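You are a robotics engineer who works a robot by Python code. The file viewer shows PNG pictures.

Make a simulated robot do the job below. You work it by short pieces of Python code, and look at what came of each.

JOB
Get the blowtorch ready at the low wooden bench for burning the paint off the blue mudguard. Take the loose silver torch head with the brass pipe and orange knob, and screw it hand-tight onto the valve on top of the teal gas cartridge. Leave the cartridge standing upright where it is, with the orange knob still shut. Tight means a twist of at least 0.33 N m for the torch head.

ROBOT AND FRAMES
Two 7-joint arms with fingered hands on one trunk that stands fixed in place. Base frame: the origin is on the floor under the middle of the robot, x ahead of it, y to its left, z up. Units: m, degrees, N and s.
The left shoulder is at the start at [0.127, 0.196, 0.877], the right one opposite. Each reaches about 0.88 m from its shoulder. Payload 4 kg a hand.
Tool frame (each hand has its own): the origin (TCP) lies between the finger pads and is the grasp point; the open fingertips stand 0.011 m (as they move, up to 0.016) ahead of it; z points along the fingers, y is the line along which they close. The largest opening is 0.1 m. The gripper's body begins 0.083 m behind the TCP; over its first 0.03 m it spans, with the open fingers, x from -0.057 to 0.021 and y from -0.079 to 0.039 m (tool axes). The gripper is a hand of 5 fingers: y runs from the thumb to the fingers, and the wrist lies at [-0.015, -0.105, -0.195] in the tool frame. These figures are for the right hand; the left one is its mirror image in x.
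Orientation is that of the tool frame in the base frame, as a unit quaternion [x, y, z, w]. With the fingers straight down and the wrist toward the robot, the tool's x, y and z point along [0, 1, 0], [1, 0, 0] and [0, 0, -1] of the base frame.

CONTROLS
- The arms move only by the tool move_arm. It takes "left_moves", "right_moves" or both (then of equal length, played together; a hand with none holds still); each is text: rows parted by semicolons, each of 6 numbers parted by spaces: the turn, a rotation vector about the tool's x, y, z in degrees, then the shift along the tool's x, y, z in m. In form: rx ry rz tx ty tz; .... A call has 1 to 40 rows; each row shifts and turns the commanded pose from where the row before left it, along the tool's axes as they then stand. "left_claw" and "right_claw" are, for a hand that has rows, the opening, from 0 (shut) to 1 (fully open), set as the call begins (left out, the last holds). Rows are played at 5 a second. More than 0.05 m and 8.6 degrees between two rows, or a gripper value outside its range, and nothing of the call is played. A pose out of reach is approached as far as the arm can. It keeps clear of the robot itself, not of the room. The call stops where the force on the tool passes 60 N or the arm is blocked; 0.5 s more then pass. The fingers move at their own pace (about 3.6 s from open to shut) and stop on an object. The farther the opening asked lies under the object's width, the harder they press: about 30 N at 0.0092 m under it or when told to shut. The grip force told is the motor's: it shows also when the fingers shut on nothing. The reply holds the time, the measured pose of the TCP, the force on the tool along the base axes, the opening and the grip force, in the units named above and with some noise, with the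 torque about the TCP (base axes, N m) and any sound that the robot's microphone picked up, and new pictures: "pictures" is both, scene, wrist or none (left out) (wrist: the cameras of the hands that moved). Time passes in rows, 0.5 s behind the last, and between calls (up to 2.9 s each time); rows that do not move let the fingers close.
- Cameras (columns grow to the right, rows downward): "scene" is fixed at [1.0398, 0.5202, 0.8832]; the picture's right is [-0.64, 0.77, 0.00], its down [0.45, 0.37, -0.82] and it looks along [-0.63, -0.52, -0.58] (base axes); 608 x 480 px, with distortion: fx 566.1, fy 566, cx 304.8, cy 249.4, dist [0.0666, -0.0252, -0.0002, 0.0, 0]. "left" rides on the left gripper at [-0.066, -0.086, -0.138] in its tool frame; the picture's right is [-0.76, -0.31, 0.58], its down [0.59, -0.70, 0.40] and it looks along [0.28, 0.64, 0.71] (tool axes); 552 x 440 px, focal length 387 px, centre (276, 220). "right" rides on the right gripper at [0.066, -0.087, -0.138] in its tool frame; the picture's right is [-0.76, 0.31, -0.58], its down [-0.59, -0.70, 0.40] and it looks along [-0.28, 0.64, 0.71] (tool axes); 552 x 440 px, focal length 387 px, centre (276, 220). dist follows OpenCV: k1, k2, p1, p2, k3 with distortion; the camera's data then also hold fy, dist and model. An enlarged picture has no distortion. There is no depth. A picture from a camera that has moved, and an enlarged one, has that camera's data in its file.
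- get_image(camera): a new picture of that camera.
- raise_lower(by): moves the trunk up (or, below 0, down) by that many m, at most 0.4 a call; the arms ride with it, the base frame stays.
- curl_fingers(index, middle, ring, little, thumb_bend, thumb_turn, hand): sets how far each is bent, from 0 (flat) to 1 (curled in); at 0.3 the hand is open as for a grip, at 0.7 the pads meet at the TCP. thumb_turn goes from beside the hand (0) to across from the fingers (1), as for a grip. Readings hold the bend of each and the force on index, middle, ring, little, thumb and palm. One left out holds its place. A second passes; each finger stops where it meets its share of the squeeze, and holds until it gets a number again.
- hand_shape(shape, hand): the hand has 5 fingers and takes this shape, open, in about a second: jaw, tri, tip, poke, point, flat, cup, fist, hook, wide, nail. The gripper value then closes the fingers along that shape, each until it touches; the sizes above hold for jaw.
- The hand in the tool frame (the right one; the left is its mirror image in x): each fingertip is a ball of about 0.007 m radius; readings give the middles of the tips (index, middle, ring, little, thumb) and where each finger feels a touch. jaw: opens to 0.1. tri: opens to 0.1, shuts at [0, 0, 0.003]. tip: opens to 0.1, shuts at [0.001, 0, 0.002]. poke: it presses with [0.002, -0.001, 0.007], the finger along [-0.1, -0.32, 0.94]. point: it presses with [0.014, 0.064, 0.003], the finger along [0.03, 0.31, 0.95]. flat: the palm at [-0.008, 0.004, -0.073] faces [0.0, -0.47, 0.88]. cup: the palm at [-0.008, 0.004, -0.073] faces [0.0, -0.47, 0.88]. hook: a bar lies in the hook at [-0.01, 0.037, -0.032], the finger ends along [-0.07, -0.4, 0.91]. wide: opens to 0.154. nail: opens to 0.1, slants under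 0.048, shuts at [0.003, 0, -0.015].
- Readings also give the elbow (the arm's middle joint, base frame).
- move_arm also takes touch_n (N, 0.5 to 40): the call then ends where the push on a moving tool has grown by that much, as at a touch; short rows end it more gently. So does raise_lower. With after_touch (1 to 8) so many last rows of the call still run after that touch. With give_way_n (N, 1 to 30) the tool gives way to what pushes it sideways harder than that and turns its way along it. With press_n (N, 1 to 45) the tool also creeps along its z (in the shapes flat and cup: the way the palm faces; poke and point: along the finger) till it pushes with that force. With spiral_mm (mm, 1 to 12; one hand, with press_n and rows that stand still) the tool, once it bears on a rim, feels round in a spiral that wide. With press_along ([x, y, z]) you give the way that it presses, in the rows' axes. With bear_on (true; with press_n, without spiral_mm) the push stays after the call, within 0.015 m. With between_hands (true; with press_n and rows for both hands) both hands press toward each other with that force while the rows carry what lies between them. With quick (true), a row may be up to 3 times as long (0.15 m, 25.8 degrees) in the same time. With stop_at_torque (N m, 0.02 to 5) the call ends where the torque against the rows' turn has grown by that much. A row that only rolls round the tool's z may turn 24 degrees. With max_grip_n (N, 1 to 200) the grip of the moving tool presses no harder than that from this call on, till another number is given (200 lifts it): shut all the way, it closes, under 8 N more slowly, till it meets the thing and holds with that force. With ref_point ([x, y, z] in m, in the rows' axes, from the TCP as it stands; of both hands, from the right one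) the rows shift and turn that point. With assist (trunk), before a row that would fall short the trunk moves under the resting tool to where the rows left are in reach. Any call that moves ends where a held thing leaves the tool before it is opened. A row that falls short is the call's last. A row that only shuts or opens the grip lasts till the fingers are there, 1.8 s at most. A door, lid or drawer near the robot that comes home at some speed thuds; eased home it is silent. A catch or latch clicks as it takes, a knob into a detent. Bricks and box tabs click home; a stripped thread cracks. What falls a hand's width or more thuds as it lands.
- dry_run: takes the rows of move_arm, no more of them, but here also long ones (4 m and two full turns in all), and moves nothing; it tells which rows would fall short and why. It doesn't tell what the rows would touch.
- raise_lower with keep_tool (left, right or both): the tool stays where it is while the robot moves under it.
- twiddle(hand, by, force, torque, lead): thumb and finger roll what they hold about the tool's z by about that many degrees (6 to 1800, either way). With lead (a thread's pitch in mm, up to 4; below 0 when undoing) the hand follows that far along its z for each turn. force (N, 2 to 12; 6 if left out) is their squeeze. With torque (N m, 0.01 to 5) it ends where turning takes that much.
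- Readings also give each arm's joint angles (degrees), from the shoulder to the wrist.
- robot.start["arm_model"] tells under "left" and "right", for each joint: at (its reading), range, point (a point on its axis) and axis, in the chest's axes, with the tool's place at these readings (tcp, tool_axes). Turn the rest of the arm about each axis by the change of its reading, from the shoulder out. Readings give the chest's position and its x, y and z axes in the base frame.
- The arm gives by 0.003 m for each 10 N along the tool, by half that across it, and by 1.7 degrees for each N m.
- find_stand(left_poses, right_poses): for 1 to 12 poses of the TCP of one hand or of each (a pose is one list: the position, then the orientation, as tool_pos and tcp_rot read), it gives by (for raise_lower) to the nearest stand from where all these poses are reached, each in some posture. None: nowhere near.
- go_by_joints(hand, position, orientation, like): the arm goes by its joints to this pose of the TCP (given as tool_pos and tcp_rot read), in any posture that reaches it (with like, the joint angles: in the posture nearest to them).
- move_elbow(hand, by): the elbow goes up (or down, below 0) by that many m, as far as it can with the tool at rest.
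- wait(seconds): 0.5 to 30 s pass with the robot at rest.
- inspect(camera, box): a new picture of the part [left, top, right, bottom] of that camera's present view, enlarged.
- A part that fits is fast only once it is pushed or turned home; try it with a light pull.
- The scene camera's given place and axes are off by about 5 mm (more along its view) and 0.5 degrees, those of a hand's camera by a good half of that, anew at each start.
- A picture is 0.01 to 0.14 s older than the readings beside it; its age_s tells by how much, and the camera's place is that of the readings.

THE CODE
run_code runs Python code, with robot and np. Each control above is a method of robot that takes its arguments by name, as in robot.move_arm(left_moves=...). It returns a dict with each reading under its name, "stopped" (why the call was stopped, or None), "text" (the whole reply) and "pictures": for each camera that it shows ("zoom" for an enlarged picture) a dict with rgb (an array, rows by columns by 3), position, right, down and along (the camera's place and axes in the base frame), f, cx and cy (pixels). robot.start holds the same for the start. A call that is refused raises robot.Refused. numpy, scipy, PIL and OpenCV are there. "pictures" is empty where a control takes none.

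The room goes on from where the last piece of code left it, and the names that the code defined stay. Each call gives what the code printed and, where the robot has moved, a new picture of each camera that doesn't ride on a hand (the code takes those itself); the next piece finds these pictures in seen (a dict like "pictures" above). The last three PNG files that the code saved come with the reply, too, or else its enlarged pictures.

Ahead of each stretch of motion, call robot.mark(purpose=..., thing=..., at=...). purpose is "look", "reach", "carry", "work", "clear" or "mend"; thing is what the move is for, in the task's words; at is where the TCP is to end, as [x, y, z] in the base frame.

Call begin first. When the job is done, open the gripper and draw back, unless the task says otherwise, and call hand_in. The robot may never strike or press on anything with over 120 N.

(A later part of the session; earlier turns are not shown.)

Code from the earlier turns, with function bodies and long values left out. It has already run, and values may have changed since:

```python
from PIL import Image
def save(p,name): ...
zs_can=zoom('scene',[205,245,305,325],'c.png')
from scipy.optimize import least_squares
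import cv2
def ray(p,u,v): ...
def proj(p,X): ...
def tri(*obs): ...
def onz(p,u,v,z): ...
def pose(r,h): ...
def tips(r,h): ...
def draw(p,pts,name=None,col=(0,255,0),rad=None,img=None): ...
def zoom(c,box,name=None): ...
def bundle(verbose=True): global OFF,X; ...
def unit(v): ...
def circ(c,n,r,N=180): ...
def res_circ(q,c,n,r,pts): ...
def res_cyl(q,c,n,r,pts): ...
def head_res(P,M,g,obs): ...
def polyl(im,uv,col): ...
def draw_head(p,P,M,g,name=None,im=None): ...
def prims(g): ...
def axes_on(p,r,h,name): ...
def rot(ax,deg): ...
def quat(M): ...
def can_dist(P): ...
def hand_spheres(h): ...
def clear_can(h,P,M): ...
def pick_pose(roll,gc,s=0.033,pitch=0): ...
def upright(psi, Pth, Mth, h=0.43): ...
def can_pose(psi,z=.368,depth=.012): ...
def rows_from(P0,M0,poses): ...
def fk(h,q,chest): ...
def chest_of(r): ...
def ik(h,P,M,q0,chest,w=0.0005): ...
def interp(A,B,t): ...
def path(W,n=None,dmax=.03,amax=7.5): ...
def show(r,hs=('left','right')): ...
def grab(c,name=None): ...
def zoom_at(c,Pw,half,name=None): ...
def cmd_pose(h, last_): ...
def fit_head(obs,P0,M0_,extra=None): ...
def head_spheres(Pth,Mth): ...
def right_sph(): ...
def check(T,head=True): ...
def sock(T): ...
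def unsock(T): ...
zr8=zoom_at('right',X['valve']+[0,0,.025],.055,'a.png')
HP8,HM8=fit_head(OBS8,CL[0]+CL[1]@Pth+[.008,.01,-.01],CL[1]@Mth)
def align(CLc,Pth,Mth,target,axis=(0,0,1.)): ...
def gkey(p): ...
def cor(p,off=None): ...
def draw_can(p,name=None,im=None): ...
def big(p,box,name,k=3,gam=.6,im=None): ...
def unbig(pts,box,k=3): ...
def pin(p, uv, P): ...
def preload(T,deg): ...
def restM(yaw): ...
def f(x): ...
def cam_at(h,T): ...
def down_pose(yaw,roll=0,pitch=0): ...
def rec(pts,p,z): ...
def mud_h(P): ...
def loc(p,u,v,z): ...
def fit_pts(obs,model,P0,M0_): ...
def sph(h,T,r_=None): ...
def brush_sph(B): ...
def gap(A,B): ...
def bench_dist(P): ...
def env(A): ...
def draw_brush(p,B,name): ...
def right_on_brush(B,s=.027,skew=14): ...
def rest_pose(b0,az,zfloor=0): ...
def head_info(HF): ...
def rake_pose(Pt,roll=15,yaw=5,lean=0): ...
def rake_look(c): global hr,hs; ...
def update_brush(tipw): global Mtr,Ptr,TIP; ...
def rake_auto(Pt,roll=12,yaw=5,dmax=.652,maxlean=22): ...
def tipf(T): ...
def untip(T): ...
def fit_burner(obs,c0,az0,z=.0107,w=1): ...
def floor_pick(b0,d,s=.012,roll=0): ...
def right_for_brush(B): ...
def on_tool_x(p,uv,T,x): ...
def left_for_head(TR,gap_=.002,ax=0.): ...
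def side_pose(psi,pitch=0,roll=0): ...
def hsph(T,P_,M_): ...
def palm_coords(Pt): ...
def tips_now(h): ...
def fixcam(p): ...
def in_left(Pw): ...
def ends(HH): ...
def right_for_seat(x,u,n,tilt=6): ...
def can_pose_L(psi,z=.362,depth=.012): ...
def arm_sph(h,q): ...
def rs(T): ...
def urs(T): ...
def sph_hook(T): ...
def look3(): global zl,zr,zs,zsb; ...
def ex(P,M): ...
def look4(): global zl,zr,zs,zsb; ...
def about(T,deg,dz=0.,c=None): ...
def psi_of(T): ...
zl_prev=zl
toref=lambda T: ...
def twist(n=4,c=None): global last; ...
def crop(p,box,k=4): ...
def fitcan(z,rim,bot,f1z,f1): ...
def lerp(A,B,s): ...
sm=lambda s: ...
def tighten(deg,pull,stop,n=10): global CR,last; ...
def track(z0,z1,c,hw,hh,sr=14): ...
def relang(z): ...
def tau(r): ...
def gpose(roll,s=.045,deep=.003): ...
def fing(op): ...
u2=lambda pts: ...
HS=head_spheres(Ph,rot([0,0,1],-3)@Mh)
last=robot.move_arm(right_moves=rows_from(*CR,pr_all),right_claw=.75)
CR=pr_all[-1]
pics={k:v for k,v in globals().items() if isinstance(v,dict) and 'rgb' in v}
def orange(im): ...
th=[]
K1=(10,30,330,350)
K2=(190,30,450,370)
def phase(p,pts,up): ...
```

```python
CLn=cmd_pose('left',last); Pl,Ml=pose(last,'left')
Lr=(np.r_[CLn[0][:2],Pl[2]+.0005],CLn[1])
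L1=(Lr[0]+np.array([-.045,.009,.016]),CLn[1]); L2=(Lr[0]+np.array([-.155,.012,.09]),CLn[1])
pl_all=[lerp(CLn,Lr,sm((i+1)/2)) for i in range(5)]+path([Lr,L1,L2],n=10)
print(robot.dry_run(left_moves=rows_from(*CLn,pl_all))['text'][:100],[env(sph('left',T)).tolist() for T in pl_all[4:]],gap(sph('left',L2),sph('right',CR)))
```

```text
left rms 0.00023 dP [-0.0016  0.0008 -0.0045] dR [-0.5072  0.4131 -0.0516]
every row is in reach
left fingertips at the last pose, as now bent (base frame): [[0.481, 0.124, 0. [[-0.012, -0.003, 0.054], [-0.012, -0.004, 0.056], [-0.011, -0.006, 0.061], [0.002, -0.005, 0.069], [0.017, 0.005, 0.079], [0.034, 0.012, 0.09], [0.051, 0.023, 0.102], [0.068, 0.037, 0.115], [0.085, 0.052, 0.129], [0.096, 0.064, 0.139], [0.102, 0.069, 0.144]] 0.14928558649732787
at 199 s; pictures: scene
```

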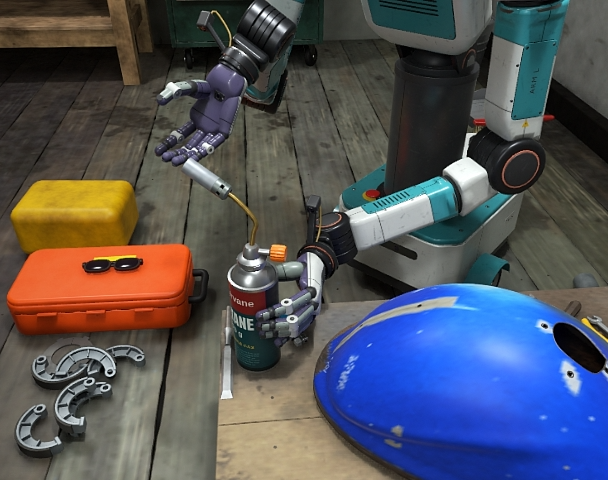

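```python
pl_all=[lerp(CLn,Lr,(i+1)/5) for i in range(5)]+path([Lr,L1,L2],n=10)
robot.mark(purpose='clear',thing='gas cartridge',at=L2[0].tolist())
last=robot.move_arm(left_moves=rows_from(*CLn,pl_all),left_claw=.95); show(last); CL=pl_all[-1]
zcan13=zoom_at('scene',np.array([.617,.085,.39]),.19,'a.png'); a,d=relang(zcan13); print(a,'rel',a[0]-a[3],d)
save(grab('left'),'b.png')
p=grab('scene'); Image.fromarray(np.hstack([robot.start['pictures']['scene']['rgb'],p['rgb']]).astype(np.uint8)).save('c.png')
```

```text
t 203.3 stopped None {"left joints allow a turn about the tool's z of": [360.0, -80.0], 'trunk travel left (down, up)': [0.001, 0.748], 'chest position': [0.1418, 0.0006, 0.802]}
{'tool_pos': [0.463, 0.0942, 0.4507], 'tcp_rot': [0.136, 0.696, -0.135, 0.692], 'force': [-0.2, 0.2, -0.2], 'torque': [-0.01, 0.06, -0.01], 'opening': 0.096, 'grip_force': 0.1, 'shape': 'jaw', 'bend': [0.32, 0.32, 0.32, 0.32, 0.31, 0.98], 'finger forces': [0.0, 0.0, 0.0, 0.0, 0.1, 0.0], 'fingertips': [[-0.006, 0.0531, 0.0016], [0.0106, 0.0541, 0.0037], [0.0269, 0.0548, 0.0004], [0.0428, 0.052, -0.0197], [0.0, -0.0554, 0.0028]], 'joint angles': [-2.1, 17.3, -38.3, 119.4, 80.7, 56.7, 5.2], 'elbow': [0.0137, 0.2822, 0.4927]}
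{'tool_pos': [0.5652, -0.139, 0.5443], 'tcp_rot': [0.567, -0.425, 0.542, -0.452], 'force': [0.2, -0.7, -0.1], 'torque': [-0.01, 0.01, 0.01], 'opening': 0.0751, 'grip_force': 0.1, 'shape': 'jaw', 'bend': [0.4, 0.4, 0.4, 0.4, 0.4, 0.99], 'finger forces': [0.1, 0.0, 0.0, 0.0, 0.0, 0.0], 'fingertips': [[0.0057, 0.0438, 0.0032], [-0.0109, 0.0449, 0.0038], [-0.0266, 0.0447, 0.0003], [-0.0426, 0.0442, -0.0157], [-0.0002, -0.0458, 0.0031]], 'joint angles': [28.7, 20.4, -32.5, 142.4, 160.6, 91.1, 23.3], 'elbow': [0.1844, -0.3024, 0.4661]}
[6.  6.  2.3 5.8 0. ] rel 0.20000000000000018 {'body': array([ 4.5 , -0.25]), 'knob': array([3. , 3.5]), 'rim': array([ 4.5, -0.5]), 'ane': array([-1., -1.]), 'gas': array([-1.  , -1.25]), 'lug': array([3.25, 0.  ])}
at 203 s; pictures: scene, a.png, b.png, c.png
```

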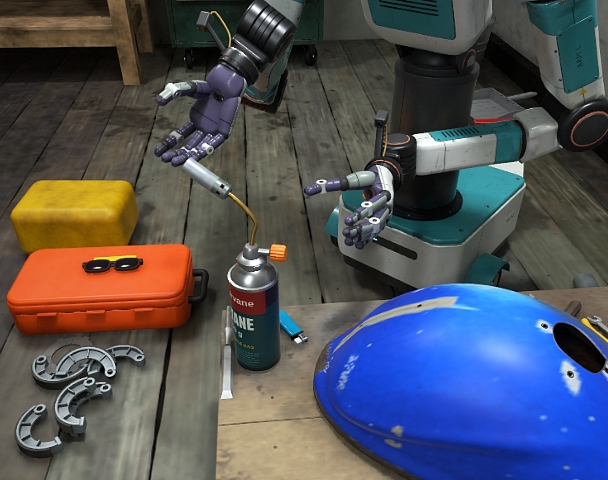

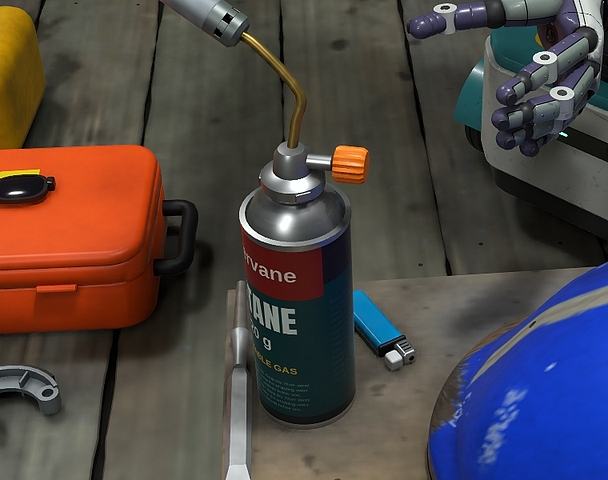

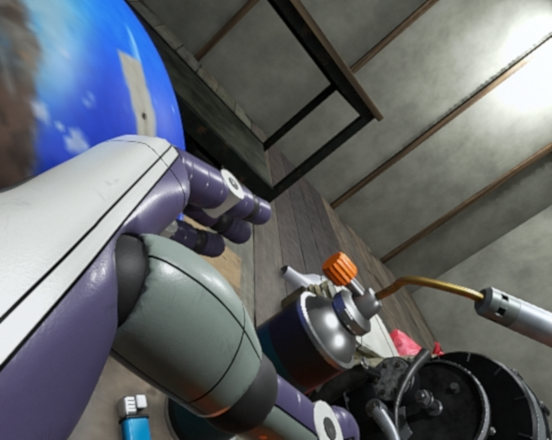

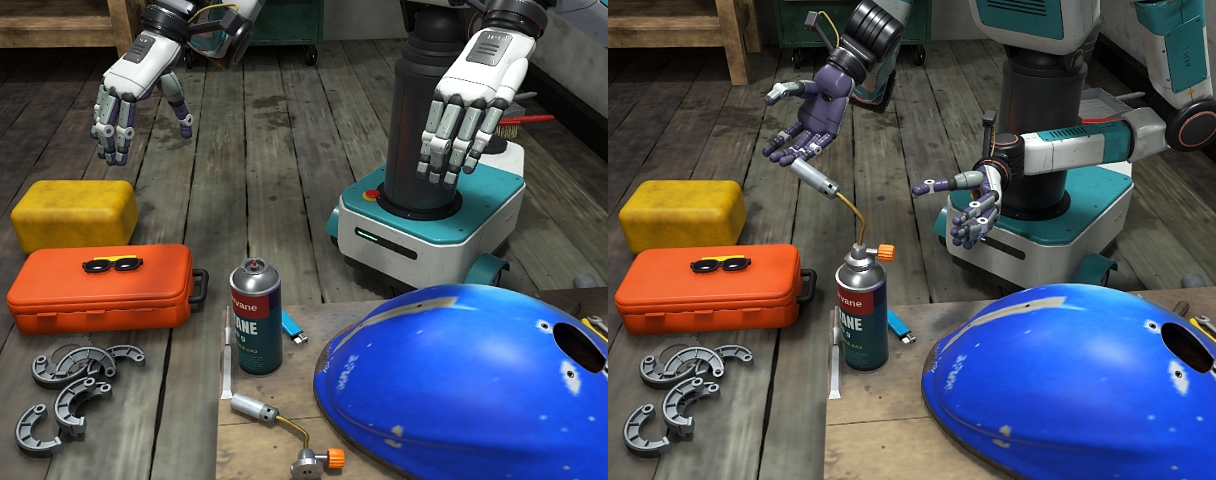

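```python
zs=zoom_at('scene',np.array([.616,.078,.45]),.05,'a.png')
k=zs_can['f']; zz_=zoom_at('scene',np.array([.616,.079,.405]),.068)
Image.fromarray(np.hstack([zs_can['rgb'],zz_['rgb']]).astype(np.uint8)).save('b.png')
print(onz(cor(zcan13),295.2,213,.4107) if True else '', gap(sph('right',CR),HS), gap(sph('left',CL),HS))
```

```text
[0.6183 0.0807 0.4107] 0.09508033644081686 0.10068393411278459
at 203 s; pictures: a.png, b.png
```

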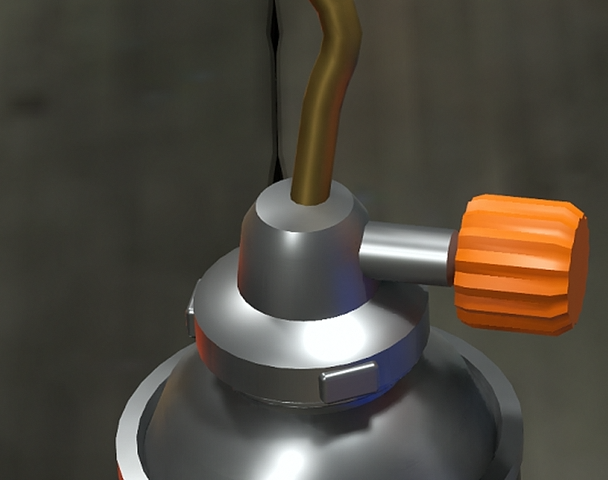

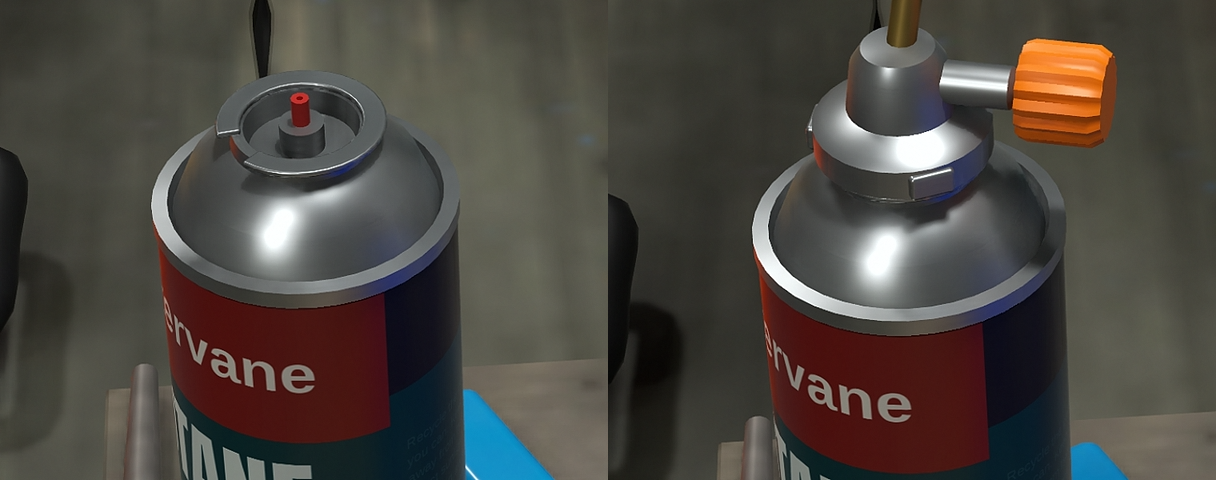

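Request:
hand_in()

```text
Handed in.
```

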